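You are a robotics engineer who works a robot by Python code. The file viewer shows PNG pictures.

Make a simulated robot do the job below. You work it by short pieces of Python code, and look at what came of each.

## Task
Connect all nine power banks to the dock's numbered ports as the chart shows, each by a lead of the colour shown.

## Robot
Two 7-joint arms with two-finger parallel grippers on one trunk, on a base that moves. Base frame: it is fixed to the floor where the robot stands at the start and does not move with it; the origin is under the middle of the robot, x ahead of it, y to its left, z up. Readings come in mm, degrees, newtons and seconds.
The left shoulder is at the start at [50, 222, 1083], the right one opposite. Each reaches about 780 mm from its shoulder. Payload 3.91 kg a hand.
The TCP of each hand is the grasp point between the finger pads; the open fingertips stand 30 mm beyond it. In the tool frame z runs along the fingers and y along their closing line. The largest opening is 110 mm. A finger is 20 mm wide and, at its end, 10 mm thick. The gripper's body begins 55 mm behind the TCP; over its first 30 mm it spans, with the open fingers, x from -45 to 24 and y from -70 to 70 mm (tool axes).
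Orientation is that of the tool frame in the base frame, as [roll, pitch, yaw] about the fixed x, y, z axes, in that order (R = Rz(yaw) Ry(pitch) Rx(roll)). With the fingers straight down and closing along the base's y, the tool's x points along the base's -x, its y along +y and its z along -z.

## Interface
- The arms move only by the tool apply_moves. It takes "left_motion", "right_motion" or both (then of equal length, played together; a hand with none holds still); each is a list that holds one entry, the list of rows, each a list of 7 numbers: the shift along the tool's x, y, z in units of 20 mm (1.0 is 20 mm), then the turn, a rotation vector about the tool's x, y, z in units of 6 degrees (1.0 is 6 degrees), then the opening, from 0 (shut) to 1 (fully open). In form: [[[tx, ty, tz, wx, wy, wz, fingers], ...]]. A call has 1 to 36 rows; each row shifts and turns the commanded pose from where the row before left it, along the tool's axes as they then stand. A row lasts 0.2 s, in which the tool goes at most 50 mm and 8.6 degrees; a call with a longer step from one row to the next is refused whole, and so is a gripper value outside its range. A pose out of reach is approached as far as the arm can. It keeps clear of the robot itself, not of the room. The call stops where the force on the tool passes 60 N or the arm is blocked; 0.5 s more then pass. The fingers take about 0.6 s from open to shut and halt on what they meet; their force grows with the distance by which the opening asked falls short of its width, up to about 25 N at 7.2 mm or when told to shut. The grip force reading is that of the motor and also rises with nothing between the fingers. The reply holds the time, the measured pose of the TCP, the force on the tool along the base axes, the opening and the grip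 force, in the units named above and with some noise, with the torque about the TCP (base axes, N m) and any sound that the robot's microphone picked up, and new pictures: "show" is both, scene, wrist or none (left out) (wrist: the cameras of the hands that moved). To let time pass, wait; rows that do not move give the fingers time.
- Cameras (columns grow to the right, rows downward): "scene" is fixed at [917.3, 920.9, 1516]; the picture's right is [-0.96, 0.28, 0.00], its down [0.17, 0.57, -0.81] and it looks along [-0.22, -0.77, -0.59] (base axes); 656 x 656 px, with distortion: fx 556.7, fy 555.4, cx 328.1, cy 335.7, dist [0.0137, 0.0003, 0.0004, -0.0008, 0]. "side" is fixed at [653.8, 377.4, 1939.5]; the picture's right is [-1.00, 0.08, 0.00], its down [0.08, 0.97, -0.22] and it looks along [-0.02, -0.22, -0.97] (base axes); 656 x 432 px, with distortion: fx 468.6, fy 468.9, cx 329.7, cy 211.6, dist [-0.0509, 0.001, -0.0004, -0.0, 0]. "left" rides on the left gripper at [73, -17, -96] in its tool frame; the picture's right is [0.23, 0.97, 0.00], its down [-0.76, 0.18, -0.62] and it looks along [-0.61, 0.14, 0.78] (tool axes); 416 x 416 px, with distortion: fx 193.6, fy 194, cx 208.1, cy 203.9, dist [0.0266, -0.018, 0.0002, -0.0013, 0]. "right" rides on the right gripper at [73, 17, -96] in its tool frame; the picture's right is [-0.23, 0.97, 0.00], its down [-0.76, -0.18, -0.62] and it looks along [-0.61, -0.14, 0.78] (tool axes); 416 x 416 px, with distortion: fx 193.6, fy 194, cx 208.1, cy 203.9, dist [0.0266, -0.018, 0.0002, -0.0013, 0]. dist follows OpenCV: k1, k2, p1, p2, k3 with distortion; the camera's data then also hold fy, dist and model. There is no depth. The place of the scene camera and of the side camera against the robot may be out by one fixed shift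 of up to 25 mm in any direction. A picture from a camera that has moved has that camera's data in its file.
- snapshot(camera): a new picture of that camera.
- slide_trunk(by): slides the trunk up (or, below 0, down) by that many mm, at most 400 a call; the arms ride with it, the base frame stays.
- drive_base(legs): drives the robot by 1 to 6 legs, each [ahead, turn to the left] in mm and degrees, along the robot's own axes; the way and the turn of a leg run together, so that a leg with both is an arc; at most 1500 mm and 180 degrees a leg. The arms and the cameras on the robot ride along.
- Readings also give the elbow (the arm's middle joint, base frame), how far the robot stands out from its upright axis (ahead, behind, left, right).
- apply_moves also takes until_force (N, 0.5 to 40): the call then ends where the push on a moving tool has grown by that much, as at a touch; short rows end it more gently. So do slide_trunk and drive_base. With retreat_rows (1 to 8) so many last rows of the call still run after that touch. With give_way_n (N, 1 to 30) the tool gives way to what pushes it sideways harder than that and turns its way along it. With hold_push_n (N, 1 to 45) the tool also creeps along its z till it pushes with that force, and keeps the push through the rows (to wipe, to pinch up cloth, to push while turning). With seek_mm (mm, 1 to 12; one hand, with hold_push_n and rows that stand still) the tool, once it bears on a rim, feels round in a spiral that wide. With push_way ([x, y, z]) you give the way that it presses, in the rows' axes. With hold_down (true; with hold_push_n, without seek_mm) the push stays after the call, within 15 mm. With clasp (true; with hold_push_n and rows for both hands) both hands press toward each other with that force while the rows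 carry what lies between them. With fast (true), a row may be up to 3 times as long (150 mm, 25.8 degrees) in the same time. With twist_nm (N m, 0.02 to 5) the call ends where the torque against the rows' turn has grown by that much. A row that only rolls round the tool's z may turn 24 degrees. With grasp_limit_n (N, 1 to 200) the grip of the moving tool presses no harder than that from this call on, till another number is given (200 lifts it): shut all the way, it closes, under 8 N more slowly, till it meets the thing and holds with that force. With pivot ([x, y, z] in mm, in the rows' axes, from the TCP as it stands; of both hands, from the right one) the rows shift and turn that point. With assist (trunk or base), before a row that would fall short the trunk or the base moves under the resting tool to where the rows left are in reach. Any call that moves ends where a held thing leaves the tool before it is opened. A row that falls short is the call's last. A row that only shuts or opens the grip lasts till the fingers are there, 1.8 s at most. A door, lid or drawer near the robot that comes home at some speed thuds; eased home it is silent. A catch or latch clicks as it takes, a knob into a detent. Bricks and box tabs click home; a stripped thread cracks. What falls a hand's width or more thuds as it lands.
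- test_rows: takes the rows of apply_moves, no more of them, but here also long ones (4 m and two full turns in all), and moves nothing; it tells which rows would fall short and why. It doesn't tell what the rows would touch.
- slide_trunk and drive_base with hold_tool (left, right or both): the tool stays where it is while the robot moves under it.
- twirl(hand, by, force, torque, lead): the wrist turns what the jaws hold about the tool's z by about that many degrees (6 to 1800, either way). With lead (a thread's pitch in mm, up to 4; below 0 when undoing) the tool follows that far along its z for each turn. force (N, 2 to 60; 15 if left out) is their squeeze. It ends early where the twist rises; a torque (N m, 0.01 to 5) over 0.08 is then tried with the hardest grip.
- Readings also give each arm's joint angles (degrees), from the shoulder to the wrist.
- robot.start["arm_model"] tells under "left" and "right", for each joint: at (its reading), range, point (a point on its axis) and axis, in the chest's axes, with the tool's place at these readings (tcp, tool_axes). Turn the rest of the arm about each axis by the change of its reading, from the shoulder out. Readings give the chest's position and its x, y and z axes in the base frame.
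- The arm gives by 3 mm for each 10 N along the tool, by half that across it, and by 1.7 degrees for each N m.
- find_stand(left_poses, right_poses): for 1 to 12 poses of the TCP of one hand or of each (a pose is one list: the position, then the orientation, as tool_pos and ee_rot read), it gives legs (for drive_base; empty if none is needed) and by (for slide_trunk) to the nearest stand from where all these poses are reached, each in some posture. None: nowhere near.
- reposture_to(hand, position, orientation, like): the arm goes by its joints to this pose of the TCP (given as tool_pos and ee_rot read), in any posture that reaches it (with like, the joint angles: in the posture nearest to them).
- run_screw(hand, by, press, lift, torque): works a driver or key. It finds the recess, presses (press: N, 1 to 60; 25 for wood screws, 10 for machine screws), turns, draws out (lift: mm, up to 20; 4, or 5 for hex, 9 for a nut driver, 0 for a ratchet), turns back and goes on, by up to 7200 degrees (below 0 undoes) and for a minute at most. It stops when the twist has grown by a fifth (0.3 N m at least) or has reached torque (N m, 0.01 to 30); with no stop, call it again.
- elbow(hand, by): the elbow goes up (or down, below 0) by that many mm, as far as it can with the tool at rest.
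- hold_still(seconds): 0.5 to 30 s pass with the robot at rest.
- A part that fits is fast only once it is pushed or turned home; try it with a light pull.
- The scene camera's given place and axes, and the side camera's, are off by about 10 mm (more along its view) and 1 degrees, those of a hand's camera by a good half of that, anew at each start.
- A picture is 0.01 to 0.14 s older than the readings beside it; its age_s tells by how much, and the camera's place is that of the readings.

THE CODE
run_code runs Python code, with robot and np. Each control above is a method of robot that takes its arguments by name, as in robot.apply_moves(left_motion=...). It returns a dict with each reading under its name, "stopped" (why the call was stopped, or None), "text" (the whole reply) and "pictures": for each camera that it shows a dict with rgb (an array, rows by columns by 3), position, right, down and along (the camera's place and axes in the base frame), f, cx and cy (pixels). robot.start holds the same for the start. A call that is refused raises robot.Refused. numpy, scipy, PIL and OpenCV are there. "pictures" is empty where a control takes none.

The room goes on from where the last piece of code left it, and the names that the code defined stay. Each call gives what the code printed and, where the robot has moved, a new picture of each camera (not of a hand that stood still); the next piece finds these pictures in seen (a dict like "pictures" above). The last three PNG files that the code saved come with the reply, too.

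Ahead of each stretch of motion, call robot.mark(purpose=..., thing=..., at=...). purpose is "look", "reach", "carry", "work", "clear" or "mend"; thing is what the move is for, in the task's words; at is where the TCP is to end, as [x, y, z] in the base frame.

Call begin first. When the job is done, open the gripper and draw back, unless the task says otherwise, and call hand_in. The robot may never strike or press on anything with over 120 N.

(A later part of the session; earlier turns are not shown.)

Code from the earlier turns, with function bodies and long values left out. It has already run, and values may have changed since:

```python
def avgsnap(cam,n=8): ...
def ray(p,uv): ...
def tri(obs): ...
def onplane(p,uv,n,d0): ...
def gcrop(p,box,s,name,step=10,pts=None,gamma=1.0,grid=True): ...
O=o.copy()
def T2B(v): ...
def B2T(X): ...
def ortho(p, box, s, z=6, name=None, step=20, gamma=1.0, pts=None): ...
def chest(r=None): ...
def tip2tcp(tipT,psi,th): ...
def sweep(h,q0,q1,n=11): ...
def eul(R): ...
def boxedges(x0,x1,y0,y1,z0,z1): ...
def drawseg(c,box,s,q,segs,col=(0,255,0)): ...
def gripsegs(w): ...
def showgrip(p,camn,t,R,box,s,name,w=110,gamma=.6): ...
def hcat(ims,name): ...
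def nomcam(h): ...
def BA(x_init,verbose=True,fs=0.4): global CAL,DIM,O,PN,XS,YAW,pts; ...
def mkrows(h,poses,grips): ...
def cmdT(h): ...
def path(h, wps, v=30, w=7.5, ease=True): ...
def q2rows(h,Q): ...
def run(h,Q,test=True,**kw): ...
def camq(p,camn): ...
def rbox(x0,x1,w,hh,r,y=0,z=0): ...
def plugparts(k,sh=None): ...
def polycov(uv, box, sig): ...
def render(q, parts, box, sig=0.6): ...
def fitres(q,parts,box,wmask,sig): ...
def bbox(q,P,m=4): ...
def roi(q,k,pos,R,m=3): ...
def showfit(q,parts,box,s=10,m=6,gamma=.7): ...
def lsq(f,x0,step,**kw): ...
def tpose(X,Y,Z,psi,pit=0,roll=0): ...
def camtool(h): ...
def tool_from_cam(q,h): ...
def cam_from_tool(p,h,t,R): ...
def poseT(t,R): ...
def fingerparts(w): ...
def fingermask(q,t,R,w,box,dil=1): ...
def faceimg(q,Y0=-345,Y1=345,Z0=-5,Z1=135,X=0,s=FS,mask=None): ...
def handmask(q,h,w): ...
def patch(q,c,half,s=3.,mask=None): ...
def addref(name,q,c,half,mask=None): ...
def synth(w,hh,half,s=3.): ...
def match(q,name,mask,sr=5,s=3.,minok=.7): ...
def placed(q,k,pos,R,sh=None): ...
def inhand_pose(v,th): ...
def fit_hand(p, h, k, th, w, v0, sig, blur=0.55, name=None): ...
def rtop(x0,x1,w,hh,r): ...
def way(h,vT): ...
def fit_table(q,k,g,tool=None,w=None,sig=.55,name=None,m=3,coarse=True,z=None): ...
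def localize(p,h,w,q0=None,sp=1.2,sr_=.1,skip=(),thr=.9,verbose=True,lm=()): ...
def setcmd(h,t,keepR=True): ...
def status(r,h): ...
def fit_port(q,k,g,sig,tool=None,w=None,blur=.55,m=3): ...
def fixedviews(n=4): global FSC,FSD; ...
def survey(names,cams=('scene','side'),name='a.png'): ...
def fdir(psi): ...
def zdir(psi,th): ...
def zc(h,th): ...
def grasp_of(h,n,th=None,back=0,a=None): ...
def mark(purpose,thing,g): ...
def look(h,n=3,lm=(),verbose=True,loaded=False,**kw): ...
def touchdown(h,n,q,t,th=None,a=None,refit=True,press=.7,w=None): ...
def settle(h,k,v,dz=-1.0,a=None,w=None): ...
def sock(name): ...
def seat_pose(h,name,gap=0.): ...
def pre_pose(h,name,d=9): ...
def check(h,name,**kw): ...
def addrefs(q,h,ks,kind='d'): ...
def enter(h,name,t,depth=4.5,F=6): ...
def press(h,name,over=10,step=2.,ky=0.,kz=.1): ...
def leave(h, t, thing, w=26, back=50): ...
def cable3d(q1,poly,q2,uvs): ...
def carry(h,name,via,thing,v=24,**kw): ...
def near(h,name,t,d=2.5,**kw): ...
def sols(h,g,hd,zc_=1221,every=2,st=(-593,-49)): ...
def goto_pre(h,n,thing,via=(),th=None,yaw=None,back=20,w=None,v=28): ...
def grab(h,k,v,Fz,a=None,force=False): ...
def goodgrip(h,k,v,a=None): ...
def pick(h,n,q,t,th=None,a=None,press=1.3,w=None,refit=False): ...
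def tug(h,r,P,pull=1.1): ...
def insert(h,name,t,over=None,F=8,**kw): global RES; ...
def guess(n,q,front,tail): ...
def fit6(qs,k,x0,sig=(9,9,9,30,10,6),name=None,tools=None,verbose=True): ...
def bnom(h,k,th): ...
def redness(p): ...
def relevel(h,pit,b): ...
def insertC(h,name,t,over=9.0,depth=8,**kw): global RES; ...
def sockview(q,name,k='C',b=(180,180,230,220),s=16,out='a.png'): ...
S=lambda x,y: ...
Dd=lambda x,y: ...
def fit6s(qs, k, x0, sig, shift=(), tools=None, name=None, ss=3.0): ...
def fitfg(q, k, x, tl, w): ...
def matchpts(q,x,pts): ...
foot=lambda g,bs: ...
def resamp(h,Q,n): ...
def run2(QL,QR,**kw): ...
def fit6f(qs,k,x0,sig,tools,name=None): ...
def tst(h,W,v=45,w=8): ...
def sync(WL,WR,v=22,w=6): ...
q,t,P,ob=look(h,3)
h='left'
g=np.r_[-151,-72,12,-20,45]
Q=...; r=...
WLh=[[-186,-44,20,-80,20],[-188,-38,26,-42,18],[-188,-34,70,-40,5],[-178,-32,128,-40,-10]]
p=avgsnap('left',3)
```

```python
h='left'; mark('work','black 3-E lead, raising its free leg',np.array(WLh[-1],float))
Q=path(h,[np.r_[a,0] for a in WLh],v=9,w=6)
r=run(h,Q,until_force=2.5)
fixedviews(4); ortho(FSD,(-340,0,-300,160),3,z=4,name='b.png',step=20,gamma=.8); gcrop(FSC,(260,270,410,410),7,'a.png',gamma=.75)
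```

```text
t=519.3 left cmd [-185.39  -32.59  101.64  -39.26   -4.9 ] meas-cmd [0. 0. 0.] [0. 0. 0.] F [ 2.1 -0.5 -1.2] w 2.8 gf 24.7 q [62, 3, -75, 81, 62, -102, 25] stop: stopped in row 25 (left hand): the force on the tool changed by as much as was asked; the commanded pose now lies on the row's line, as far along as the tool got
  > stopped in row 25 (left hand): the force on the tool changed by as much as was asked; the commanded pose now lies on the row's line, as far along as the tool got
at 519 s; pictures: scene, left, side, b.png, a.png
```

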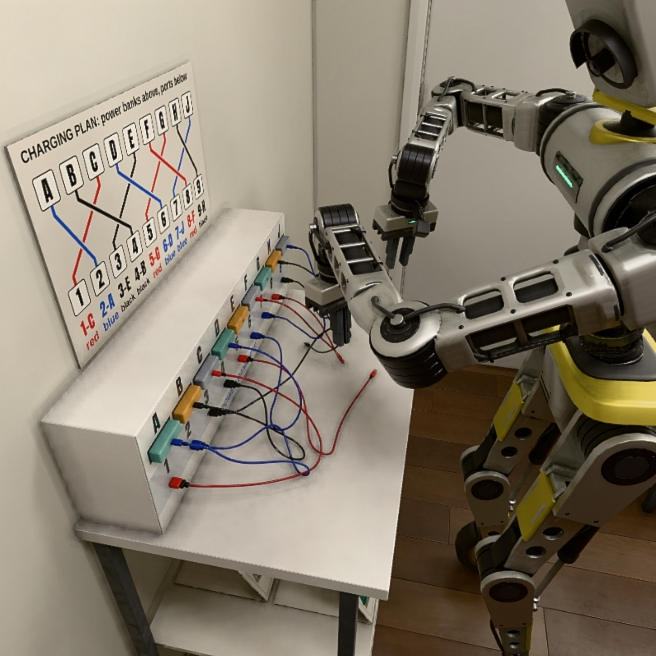

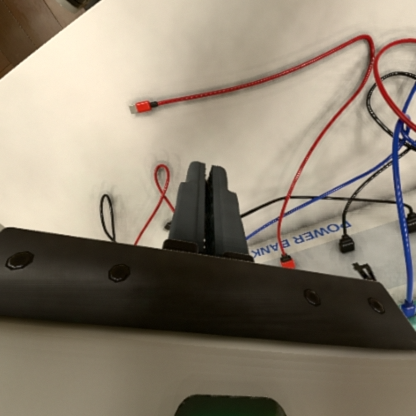

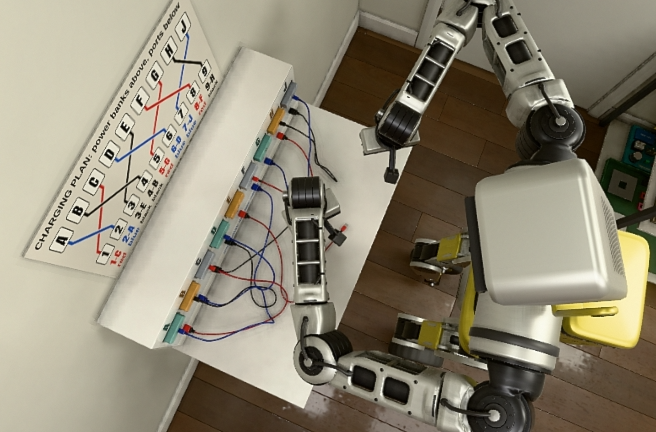

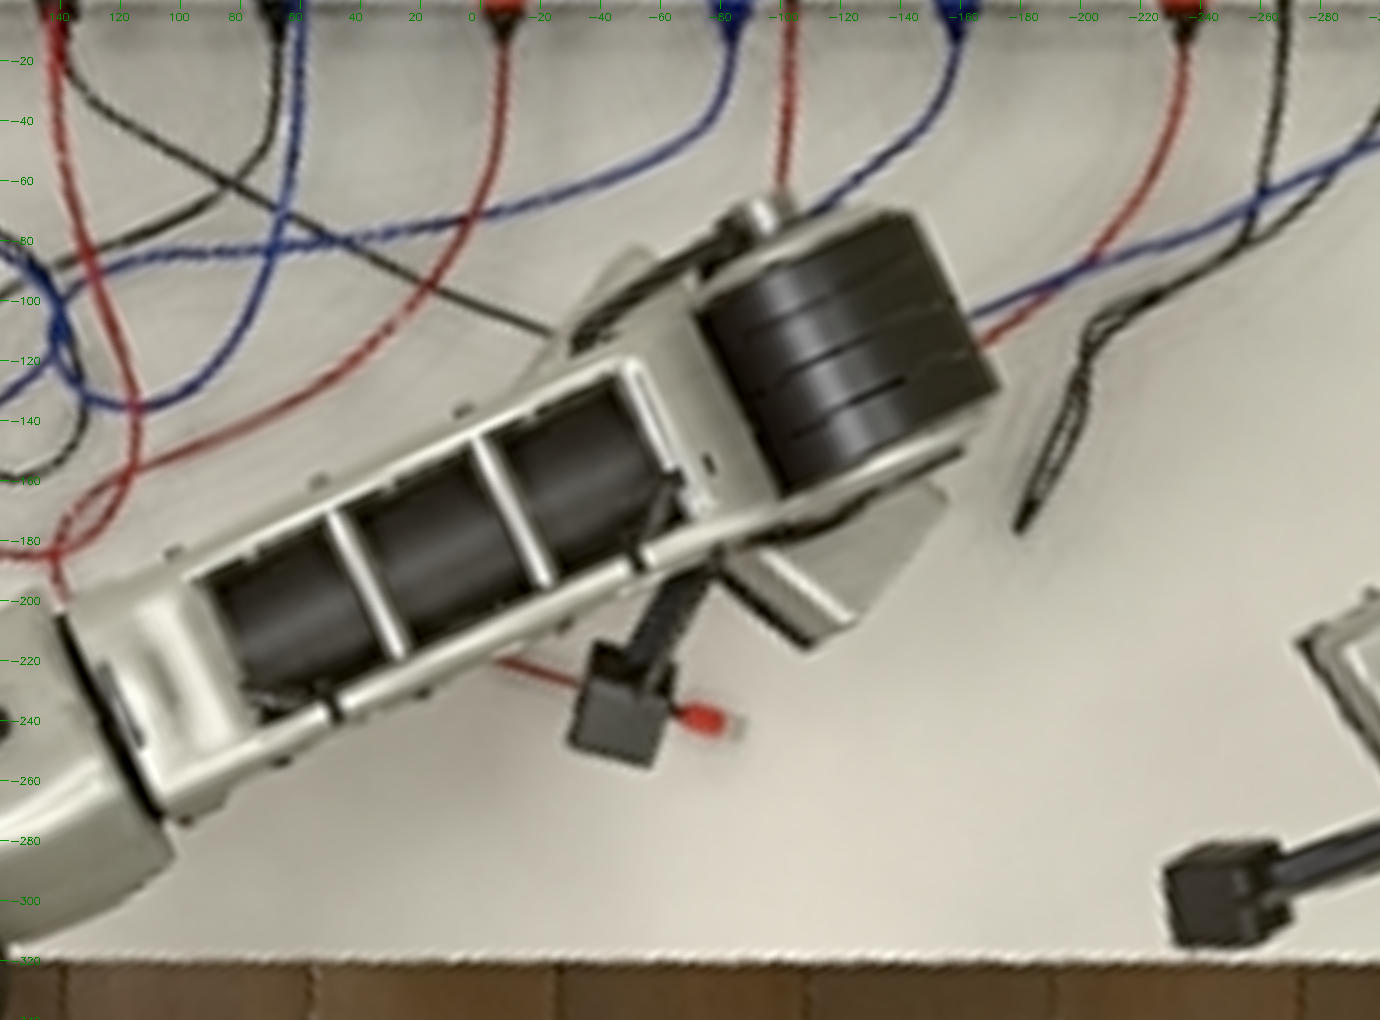

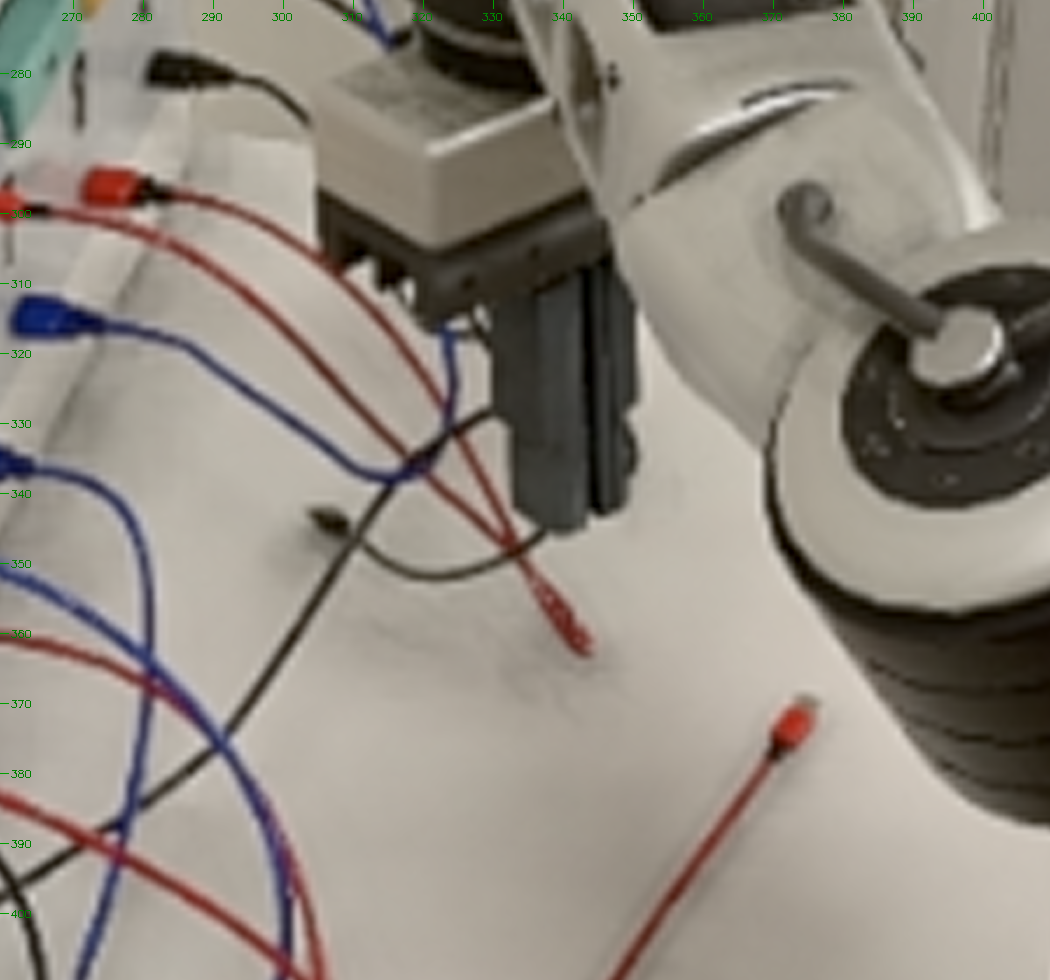

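```python
fixedviews(4)
ql=avgsnap('left',4); qr=avgsnap('right',4)
print(cmdT('left'),cmdT('right'))
gcrop(FSC,(230,220,450,420),4,'a.png',gamma=0.7)
gcrop(ql,(0,0,416,416),2,'b.png',gamma=0.7)
gcrop(qr,(0,0,416,416),2,'c.png',gamma=0.7)
import inspect
```

```text
[-185.39  -32.59  101.64  -39.26   -4.9 ] [-255. -250.  150.  -55.   10.]
at 519 s; pictures: a.png, b.png, c.png
```

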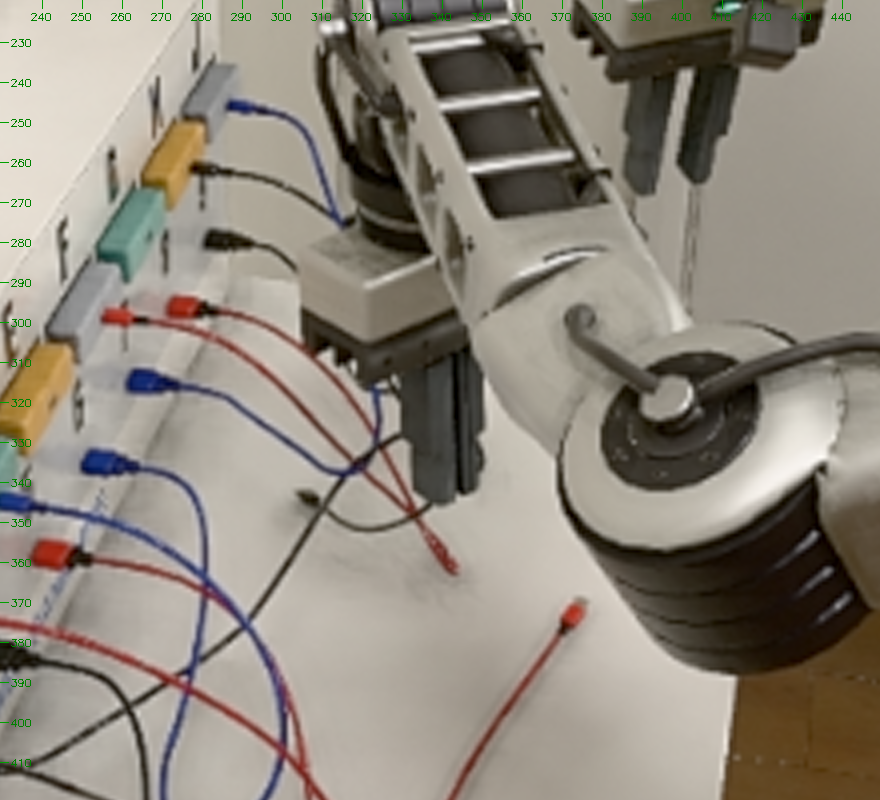

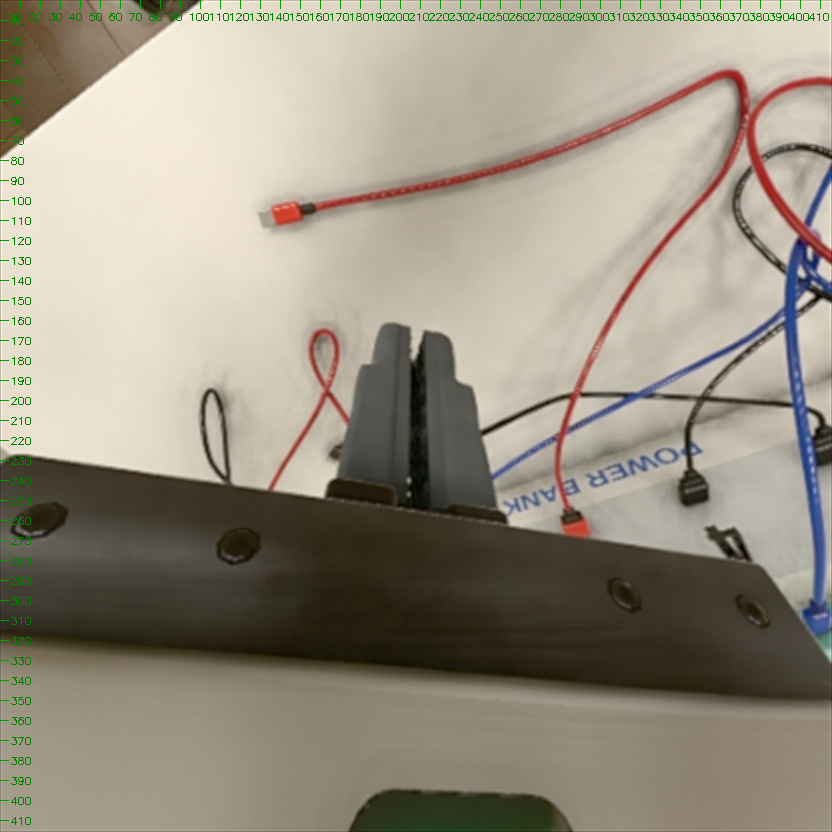

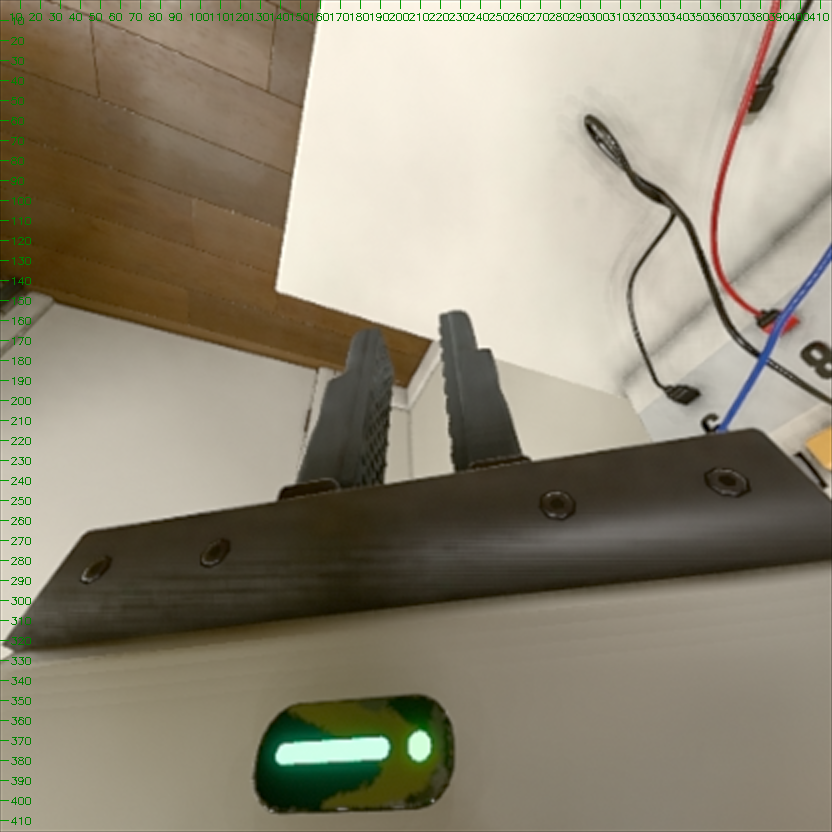

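```python
qr,tr_,Pr,ob=look('right',4)
ql,tl_,Pl,ob=look('left',4)
a=gcrop(FSC,(295,320,350,365),16,None,gamma=0.7)
b=gcrop(qr,(356,0,416,70),10,None,gamma=0.7)
hcat([a,b],'a.png')
gcrop(FSD,(280,40,560,260),4,'b.png',gamma=0.7)
X,res=tri([(FSC,(306,343.5)),(qr,(381,47)),(ql,(167,226))]); print(B2T(X),res)
```

```text
no features
  tool [-256.21 -248.85  149.34  -55.04   10.01   -0.24] cmd [-255. -250.  150.  -55.   10.]
 loc t1(0.97 -0.0 0.0) t2(0.96 0.0 0.0) t4(0.96 0.1 -0.1) | shift [0.44 0.79 0.16] [-0.    0.03  0.  ]
  tool [-185.01  -32.69  101.99  -39.25   -4.89    0.05] cmd [-185.39  -32.59  101.64  -39.26   -4.9 ]
[ -96.19 -134.66    6.87] [array([1.3, 0.6]), array([0.3, 2.3]), array([1.2, 0.3])]
at 519 s; pictures: a.png, b.png
```

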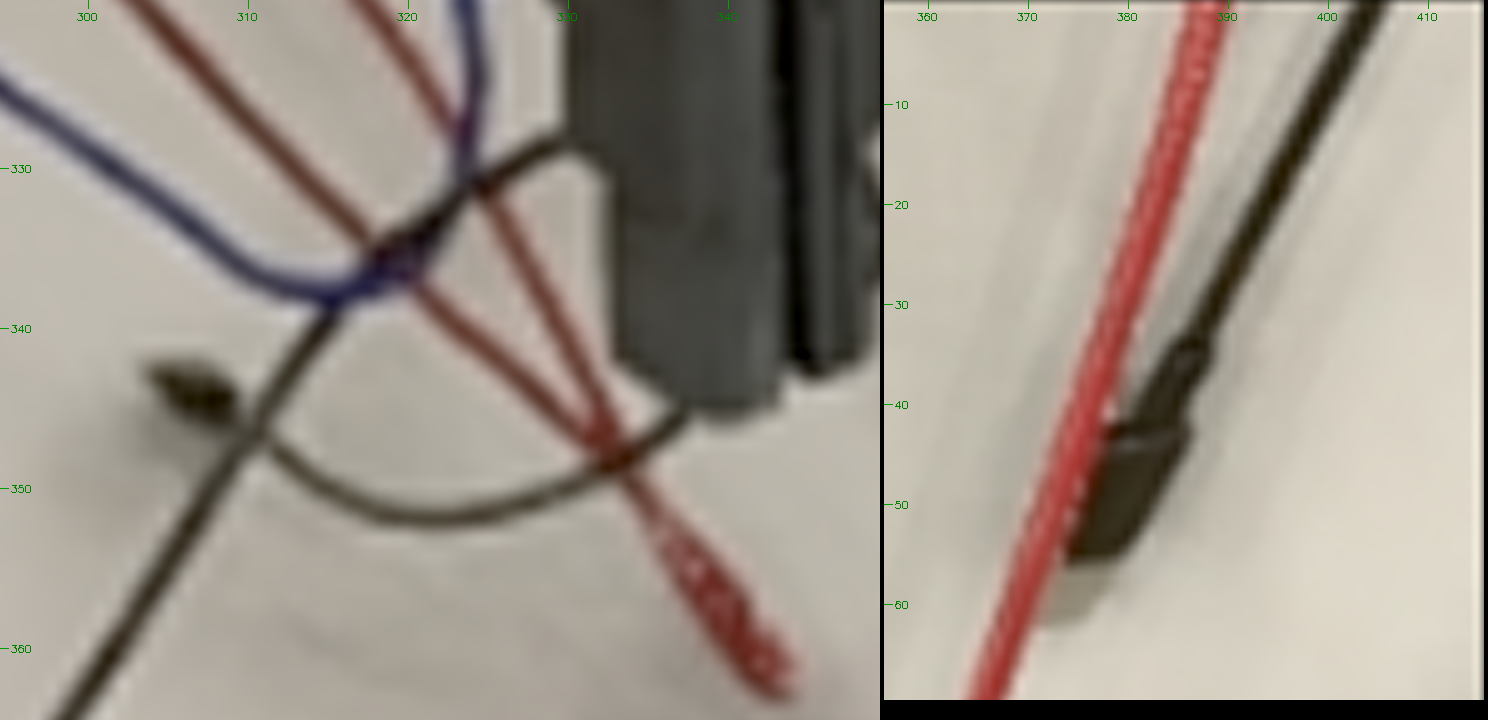

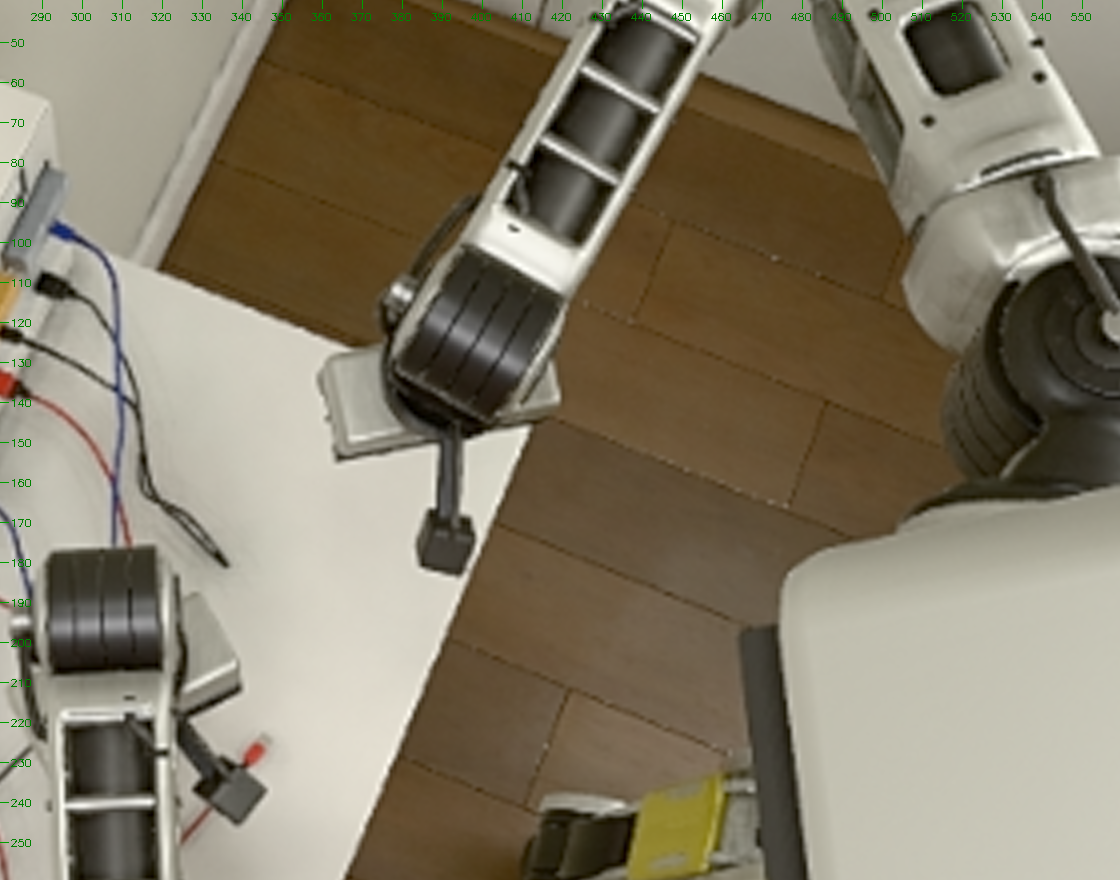

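```python
h='right'
W=[(-265,-160,125,-22,33,19),(-240,-72,68,0,55,22)]
print(tst(h,[w[:5] for w in W]+[(-170,-50,35,0,55)]))
mark('reach','black lead of port 3 (strand by its small plug)',np.array([-170,-50,35,0,55.]))
Q=path(h,W,v=24); r=run(h,np.vstack([Q,Q[-1]]),until_force=None,show='none') if False else run(h,np.vstack([Q,Q[-1]]),show='none')
qr,tr_,Pr,ob=look('right',4)
fixedviews(4)
gcrop(qr,(0,0,416,416),2,'a.png',gamma=0.7)
gcrop(FSC,(230,220,450,420),4,'b.png',gamma=0.7)
```

```text
(11, 'every row is in reach')
t=522.5 right cmd [-240.  -72.   68.   -0.   55.] meas-cmd [-0.1 -0.1  0.8] [-0.2  0.4 -0.1] F [-0.8 -0.5 -1.3] w 21.7 gf 0.0 q [72, 7, -132, 122, 14, -109, 141] stop: None
 loc d3(0.97 -0.0 0.0) d4(0.98 0.0 -0.0) t1(0.96 0.0 -0.0) t2(0.95 0.0 0.0) t3(0.94 0.1 -0.1) t4(0.96 0.0 -0.1) d9(0.94 0.1 -0.1) | shift [ 0.6   0.79 -1.35] [0.06 0.02 0.03]
  tool [-239.84  -71.04   67.39   -0.09   54.63   -0.21] cmd [-240.  -72.   68.   -0.   55.]
at 523 s; pictures: scene, right, side, a.png, b.png
```

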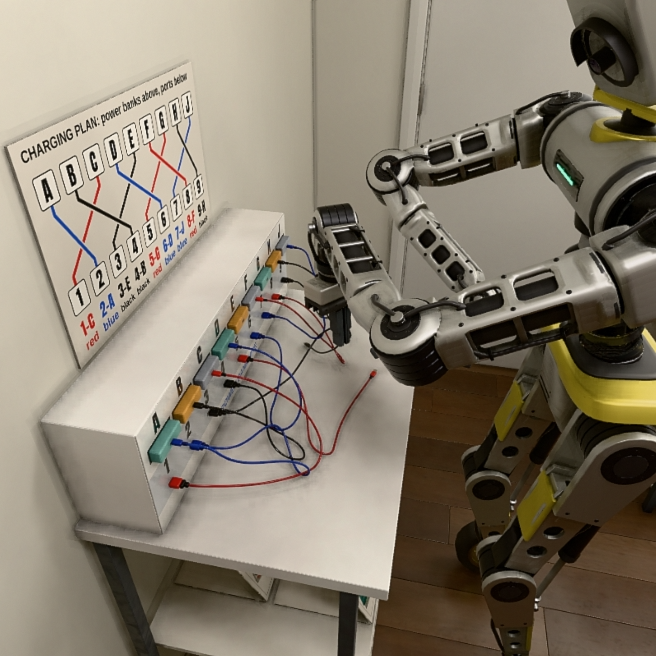

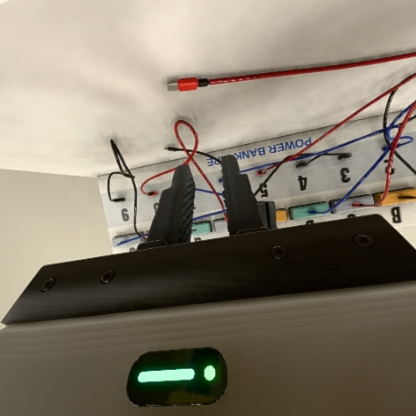

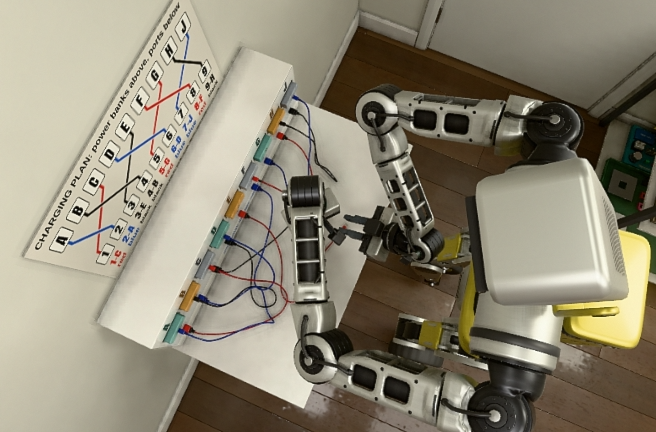

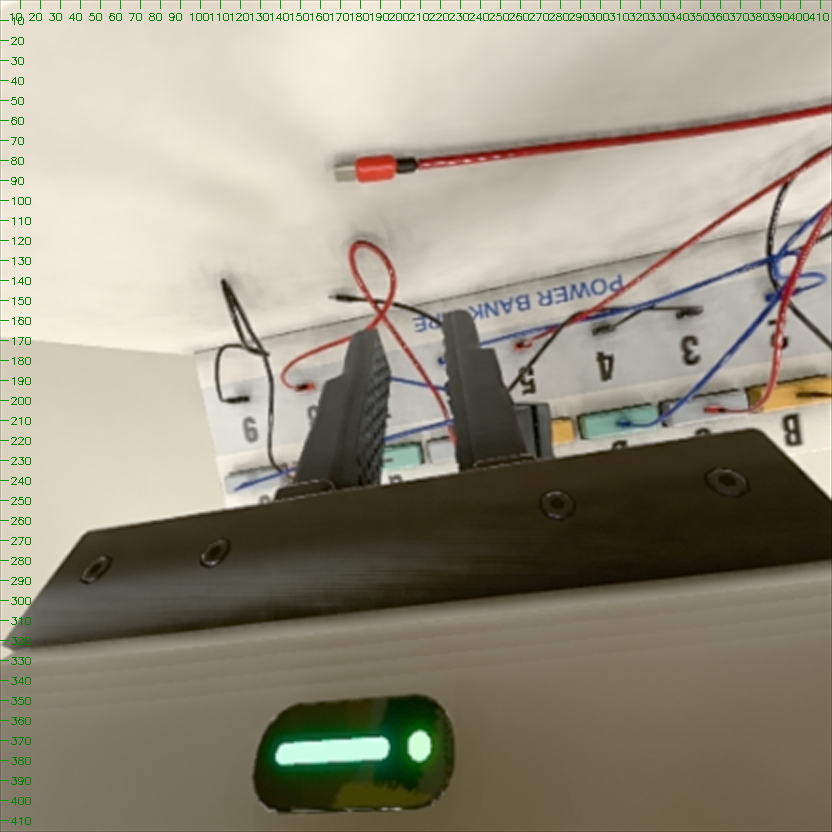

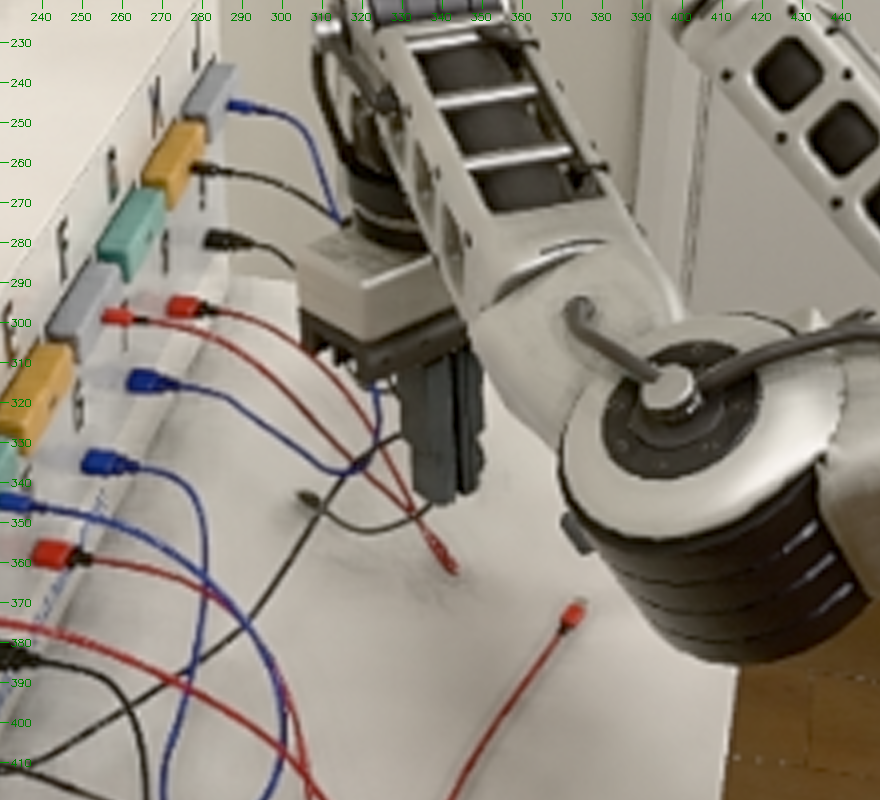

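```python
gcrop(qr,(155,110,295,230),9,'a.png',gamma=0.7)
polyS=[(303.5,342.5),(308,344.5),(311,346.7),(316,350.5),(322,352),(328,350.7),(333,348),(337,345.5),(341,342)]
print(cable3d(FSC,polyS,qr,[(168,148.5),(175,149),(185,149.7),(195,151),(205,154),(213,157),(220,160.5)]))
gcrop(FSC,(295,320,350,365),16,'b.png',gamma=0.7)
```

```text
[[ -89.39 -141.77    3.06    0.08]
 [-155.92 -113.68   23.88    0.02]
 [-150.6  -103.13   25.76    0.12]
 [-125.43  -95.56   23.88    0.  ]
 [-138.09  -81.86   33.19    0.25]
 [-140.01  -72.86   39.64    1.34]
 [-141.68  -65.07   45.83    1.33]]
at 523 s; pictures: a.png, b.png
```

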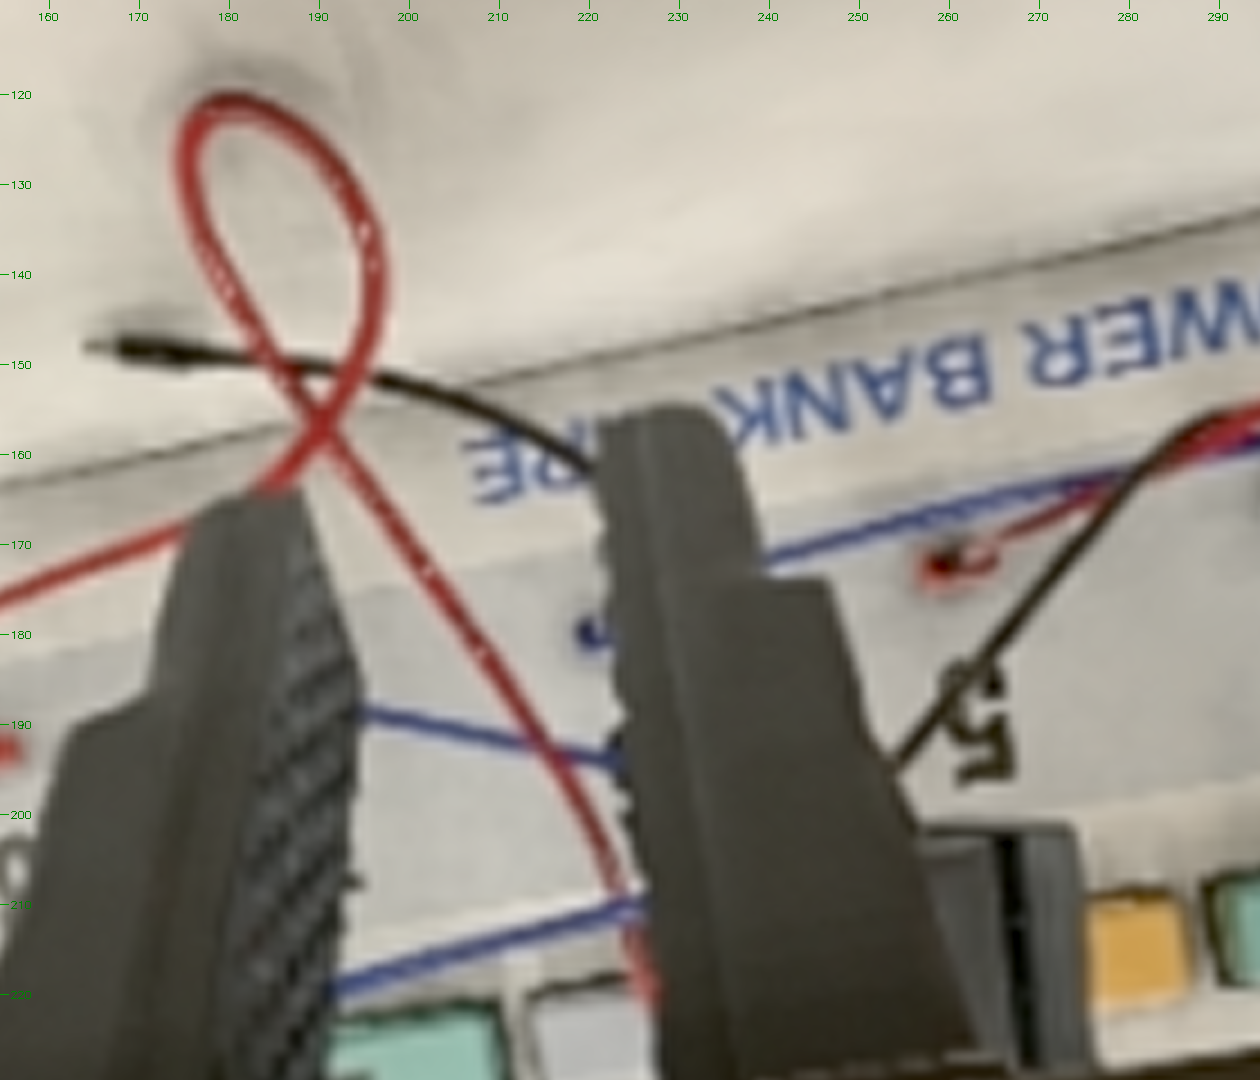

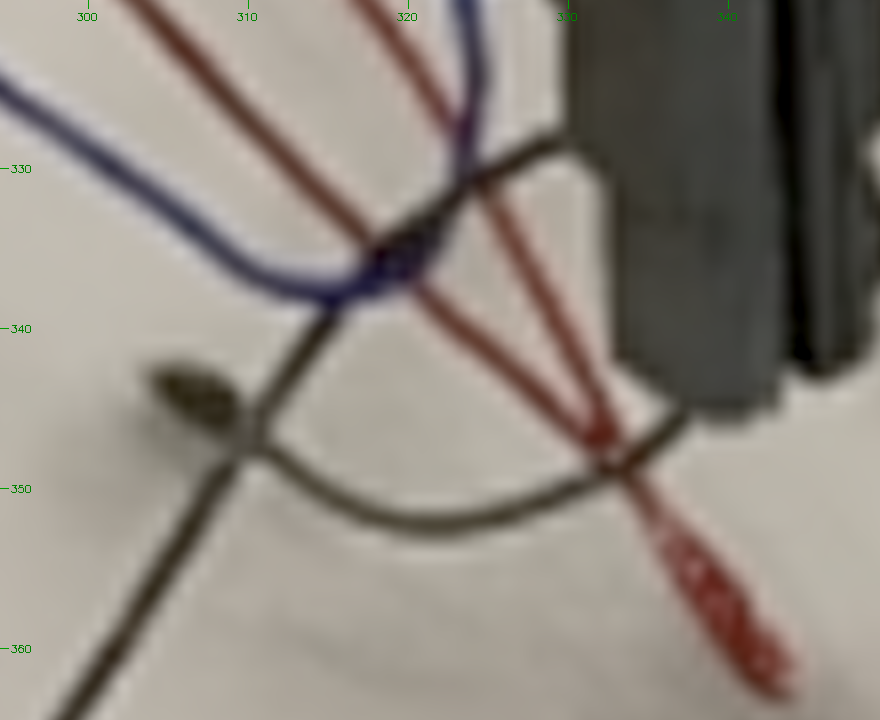

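```python
A_=np.array([-185,-33,100.]);B_=np.array([-93,-138,4.])
d=(B_-A_);d[2]=0;d/=np.linalg.norm(d);nT=np.array([-d[1],d[0],0]); nB=T2B(A_+nT)-T2B(A_)
def onp(q,uv,off=0):
    r_=ray(q,uv); p0=T2B(A_+nT*off); s=((p0-q['position'])@nB)/(r_@nB); X=B2T(q['position']+s*r_); return np.r_[X,(X-A_)@d].round(1)
for uv in polyS: print('S',uv,onp(FSC,np.array(uv)))
for uv in [(164,148),(168,148.5),(175,149),(185,149.7),(195,151),(205,154),(213,157),(220,161.5)]: print('R',uv,onp(qr,np.array(uv,float)))
# R1 curl
print(cable3d(FSC,[(323,331),(328,339),(333,347),(338,355),(342.5,362)],qr,[(196.5,140),(192,129),(181,121),(175.5,127),(180,141),(190,157)]))
for uv in [(181,121)]: print(B2T(onplane(qr,np.array(uv,float),[0,0,1],O[2]+8)))
print(B2T(tri([(FSC,(343,362.5)),(qr,(180,121)),(ql,(161,166))])[0]), B2T(tri([(FSC,(332,346.5)),(qr,(190.5,157)),(ql,(163,195))])[0]))
```

```text
S (303.5, 342.5) [ -85.2 -146.9    0.1  151.5]
S (308, 344.5) [ -98.4 -131.8    8.2  131.4]
S (311, 346.7) [-107.  -122.    11.2  118.4]
S (316, 350.5) [-120.9 -106.1   15.8   97.2]
S (322, 352) [-137.   -87.7   28.7   72.8]
S (328, 350.7) [-152.4  -70.2   47.6   49.5]
S (333, 348) [-164.5  -56.4   66.3   31.1]
S (337, 345.5) [-173.8  -45.7   81.5   17. ]
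S (341, 342) [-182.7  -35.6   98.3    3.4]
R (164, 148) [ -82.4 -150.1   -0.9  155.7]
R (168, 148.5) [ -89.8 -141.7    3.2  144.5]
R (175, 149) [-101.9 -127.9    9.4  126.1]
R (185, 149.7) [-117.4 -110.2   17.4  102.6]
R (195, 151) [-131.   -94.7   25.2   82. ]
R (205, 154) [-142.7  -81.3   34.1   64.2]
R (213, 157) [-151.1  -71.6   41.2   51.4]
R (220, 161.5) [-157.7  -64.2   49.    41.5]
[[-172.51  -84.19   23.91    0.19]
 [-177.44  -86.08   13.34    0.14]
 [-176.3   -96.63    2.93    1.23]
 [-170.37 -104.73    4.87    0.02]
 [-162.91 -104.38   18.25    0.05]
 [-156.55  -97.7    36.77    0.12]]
[-190.34  -93.43    8.  ]
[-177.62  -95.92    2.51] [-155.67  -97.89   36.83]
at 523 s; pictures: none, as the robot has not moved
```

```python
h='left'
W=[(-174,-32,117,-38,-6,0),(-164,-30,138,-36,-8,0)]
print(tst('right',[(-146,-56,58,-12,66),(-255,-60,110,-25,60),(-260,-100,45,-70,60)]))
mark('work','black lead of port 3 (hold it up for the right hand)',np.array(W[-1][:5],float))
Q=path(h,W,v=8); r=run(h,Q,until_force=3.0,show='none')
qr,tr_,Pr,ob=look('right',4)
fixedviews(4)
gcrop(qr,(155,110,295,230),8,'a.png',gamma=0.7)
gcrop(FSC,(280,295,370,375),12,'b.png',gamma=0.7)
```

```text
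(11, 'right hand would fall short: row 7, 8, 9, 10 (row 7: joint 6, 7 at its end (1 is at the shoulder); short by 2.0 mm and 3.0 degrees; the last pose is in reach with the trunk moved by -100.0 mm; with assist the robot looks for a place from which the rows are in reach)')
t=524.2 left cmd [-173.8   -32.15  116.85  -37.89   -6.9 ] meas-cmd [0. 0. 0.] [0. 0. 0.] F [-0.1 -0.2 -0.3] w 2.8 gf 25.0 q [65, 1, -74, 76, 64, -104, 24] stop: stopped in row 5 (left hand): the force on the tool changed by as much as was asked; the commanded pose now lies on the row's line, as far along as the tool got
  > stopped in row 5 (left hand): the force on the tool changed by as much as was asked; the commanded pose now lies on the row's line, as far along as the tool got
 loc d3(0.98 -0.0 0.0) d4(0.98 0.0 0.0) t0(0.97 0.0 -0.0) t1(0.96 0.0 -0.0) t2(0.95 -0.0 0.0) t3(0.95 0.0 -0.0) t4(0.96 0.0 -0.1) d9(0.94 0.1 -0.1) | shift [ 0.54  0.94 -1.34] [0.07 0.03 0.03]
  tool [-240.03  -70.98   67.47   -0.14   54.61   -0.2 ] cmd [-240.  -72.   68.   -0.   55.]
at 524 s; pictures: scene, left, side, a.png, b.png
```

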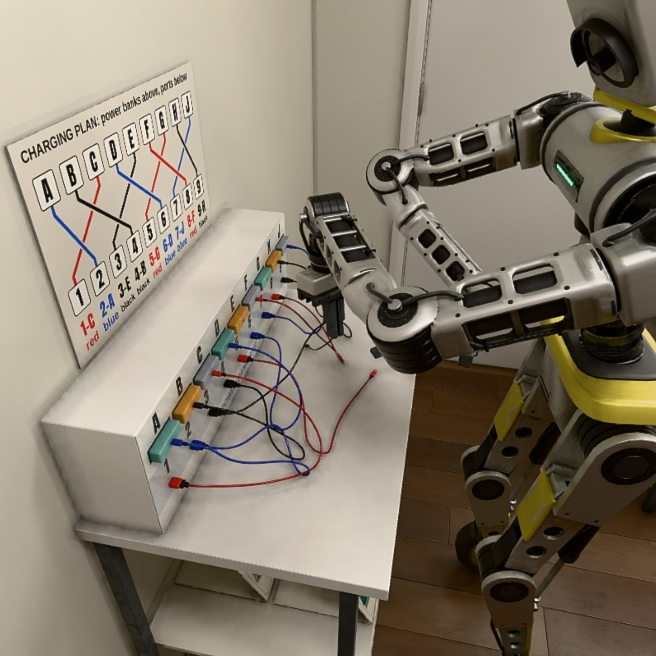

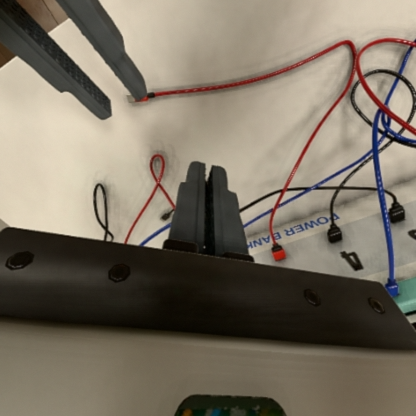

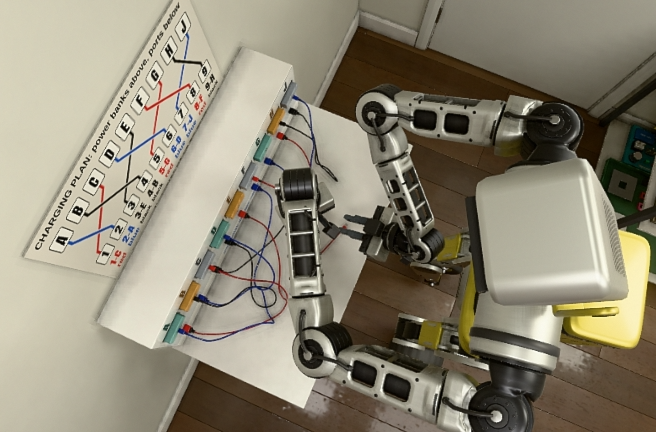

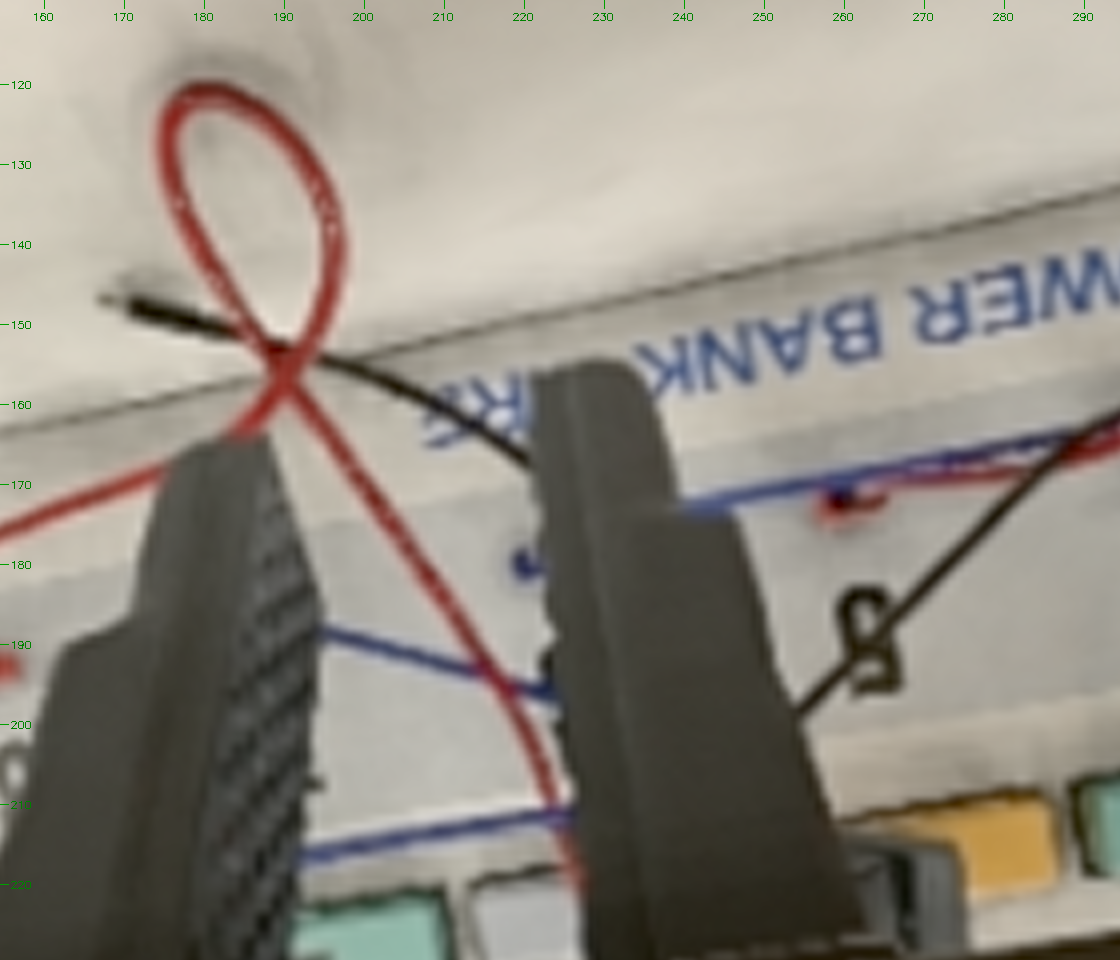

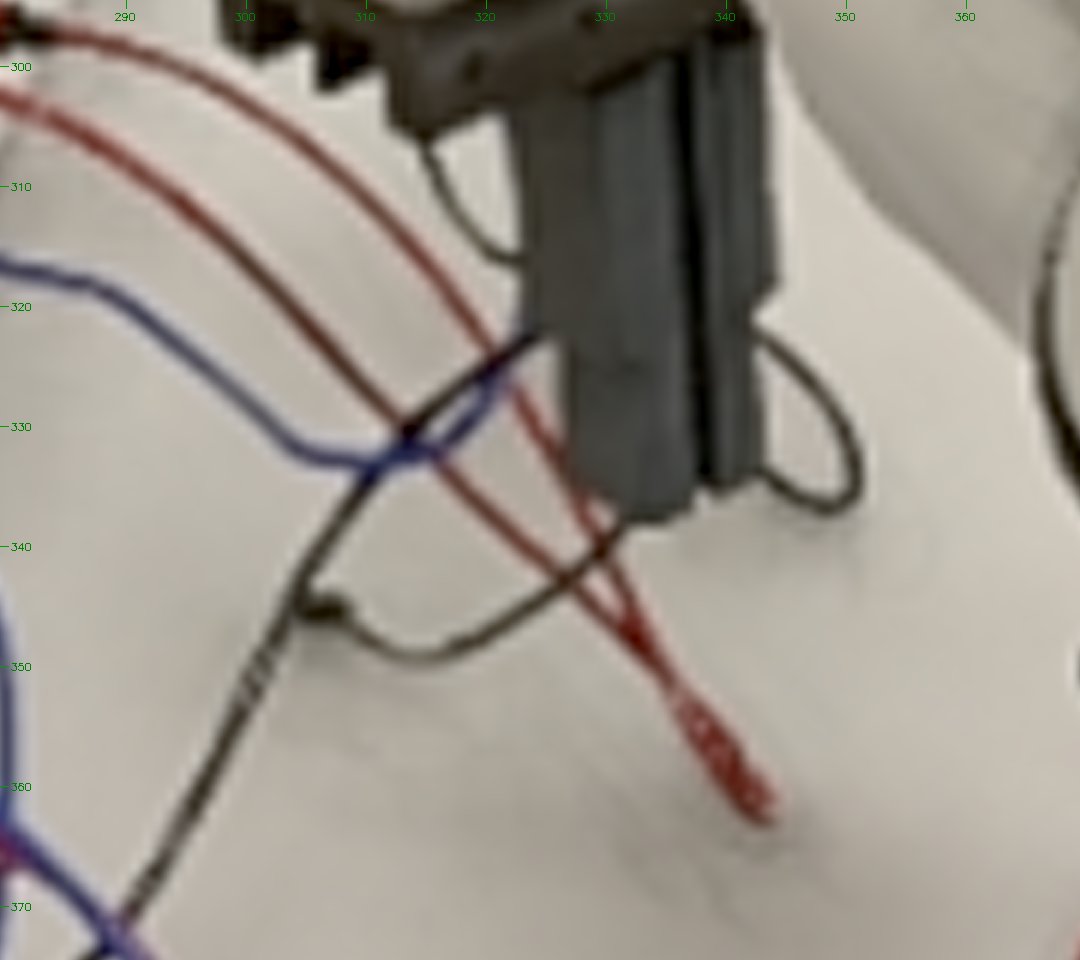

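```python
h='left'
W=[(-163,-19,133,-38,-14,0)]
Q=path(h,W,v=8); r=run(h,Q,until_force=2.5,show='none')
qr,tr_,Pr,ob=look('right',4); ql,tl_,Pl,ob=look('left',4)
fixedviews(4)
gcrop(qr,(155,110,295,230),8,'a.png',gamma=0.7)
gcrop(FSC,(280,295,370,375),12,'b.png',gamma=0.7)
gcrop(ql,(120,130,280,260),7,'c.png',gamma=0.7)
```

```text
t=525.6 left cmd [-163.  -19.  133.  -38.  -14.] meas-cmd [-0.4 -0.9 -0.4] [-0.   0.3 -0. ] F [ 0.5 -0.2  0. ] w 2.8 gf 25.2 q [73, -2, -81, 65, 75, -105, 20] stop: None
 loc d3(0.97 -0.0 0.0) d4(0.98 0.0 0.0) t0(0.97 0.0 -0.1) t1(0.97 0.0 0.1) t2(0.96 -0.1 0.0) t3(0.95 0.1 -0.1) t4(0.96 0.0 -0.1) d9(0.94 0.1 -0.0) | shift [ 0.47  0.88 -1.48] [0.08 0.03 0.04]
  tool [-240.16  -71.04   67.05   -0.14   54.6    -0.19] cmd [-240.  -72.   68.   -0.   55.]
 loc d3(0.98 -0.1 -0.0) d4(0.98 -0.0 -0.0) t1(0.96 0.1 0.1) t2(0.93 0.1 0.1) | shift [ 0.5   0.13 -0.71] [-0.02 -0.   -0.01]
  tool [-162.35  -19.69  132.89  -37.99  -14.11   -0.18] cmd [-163.  -19.  133.  -38.  -14.]
at 526 s; pictures: scene, left, side, a.png, b.png, c.png
```

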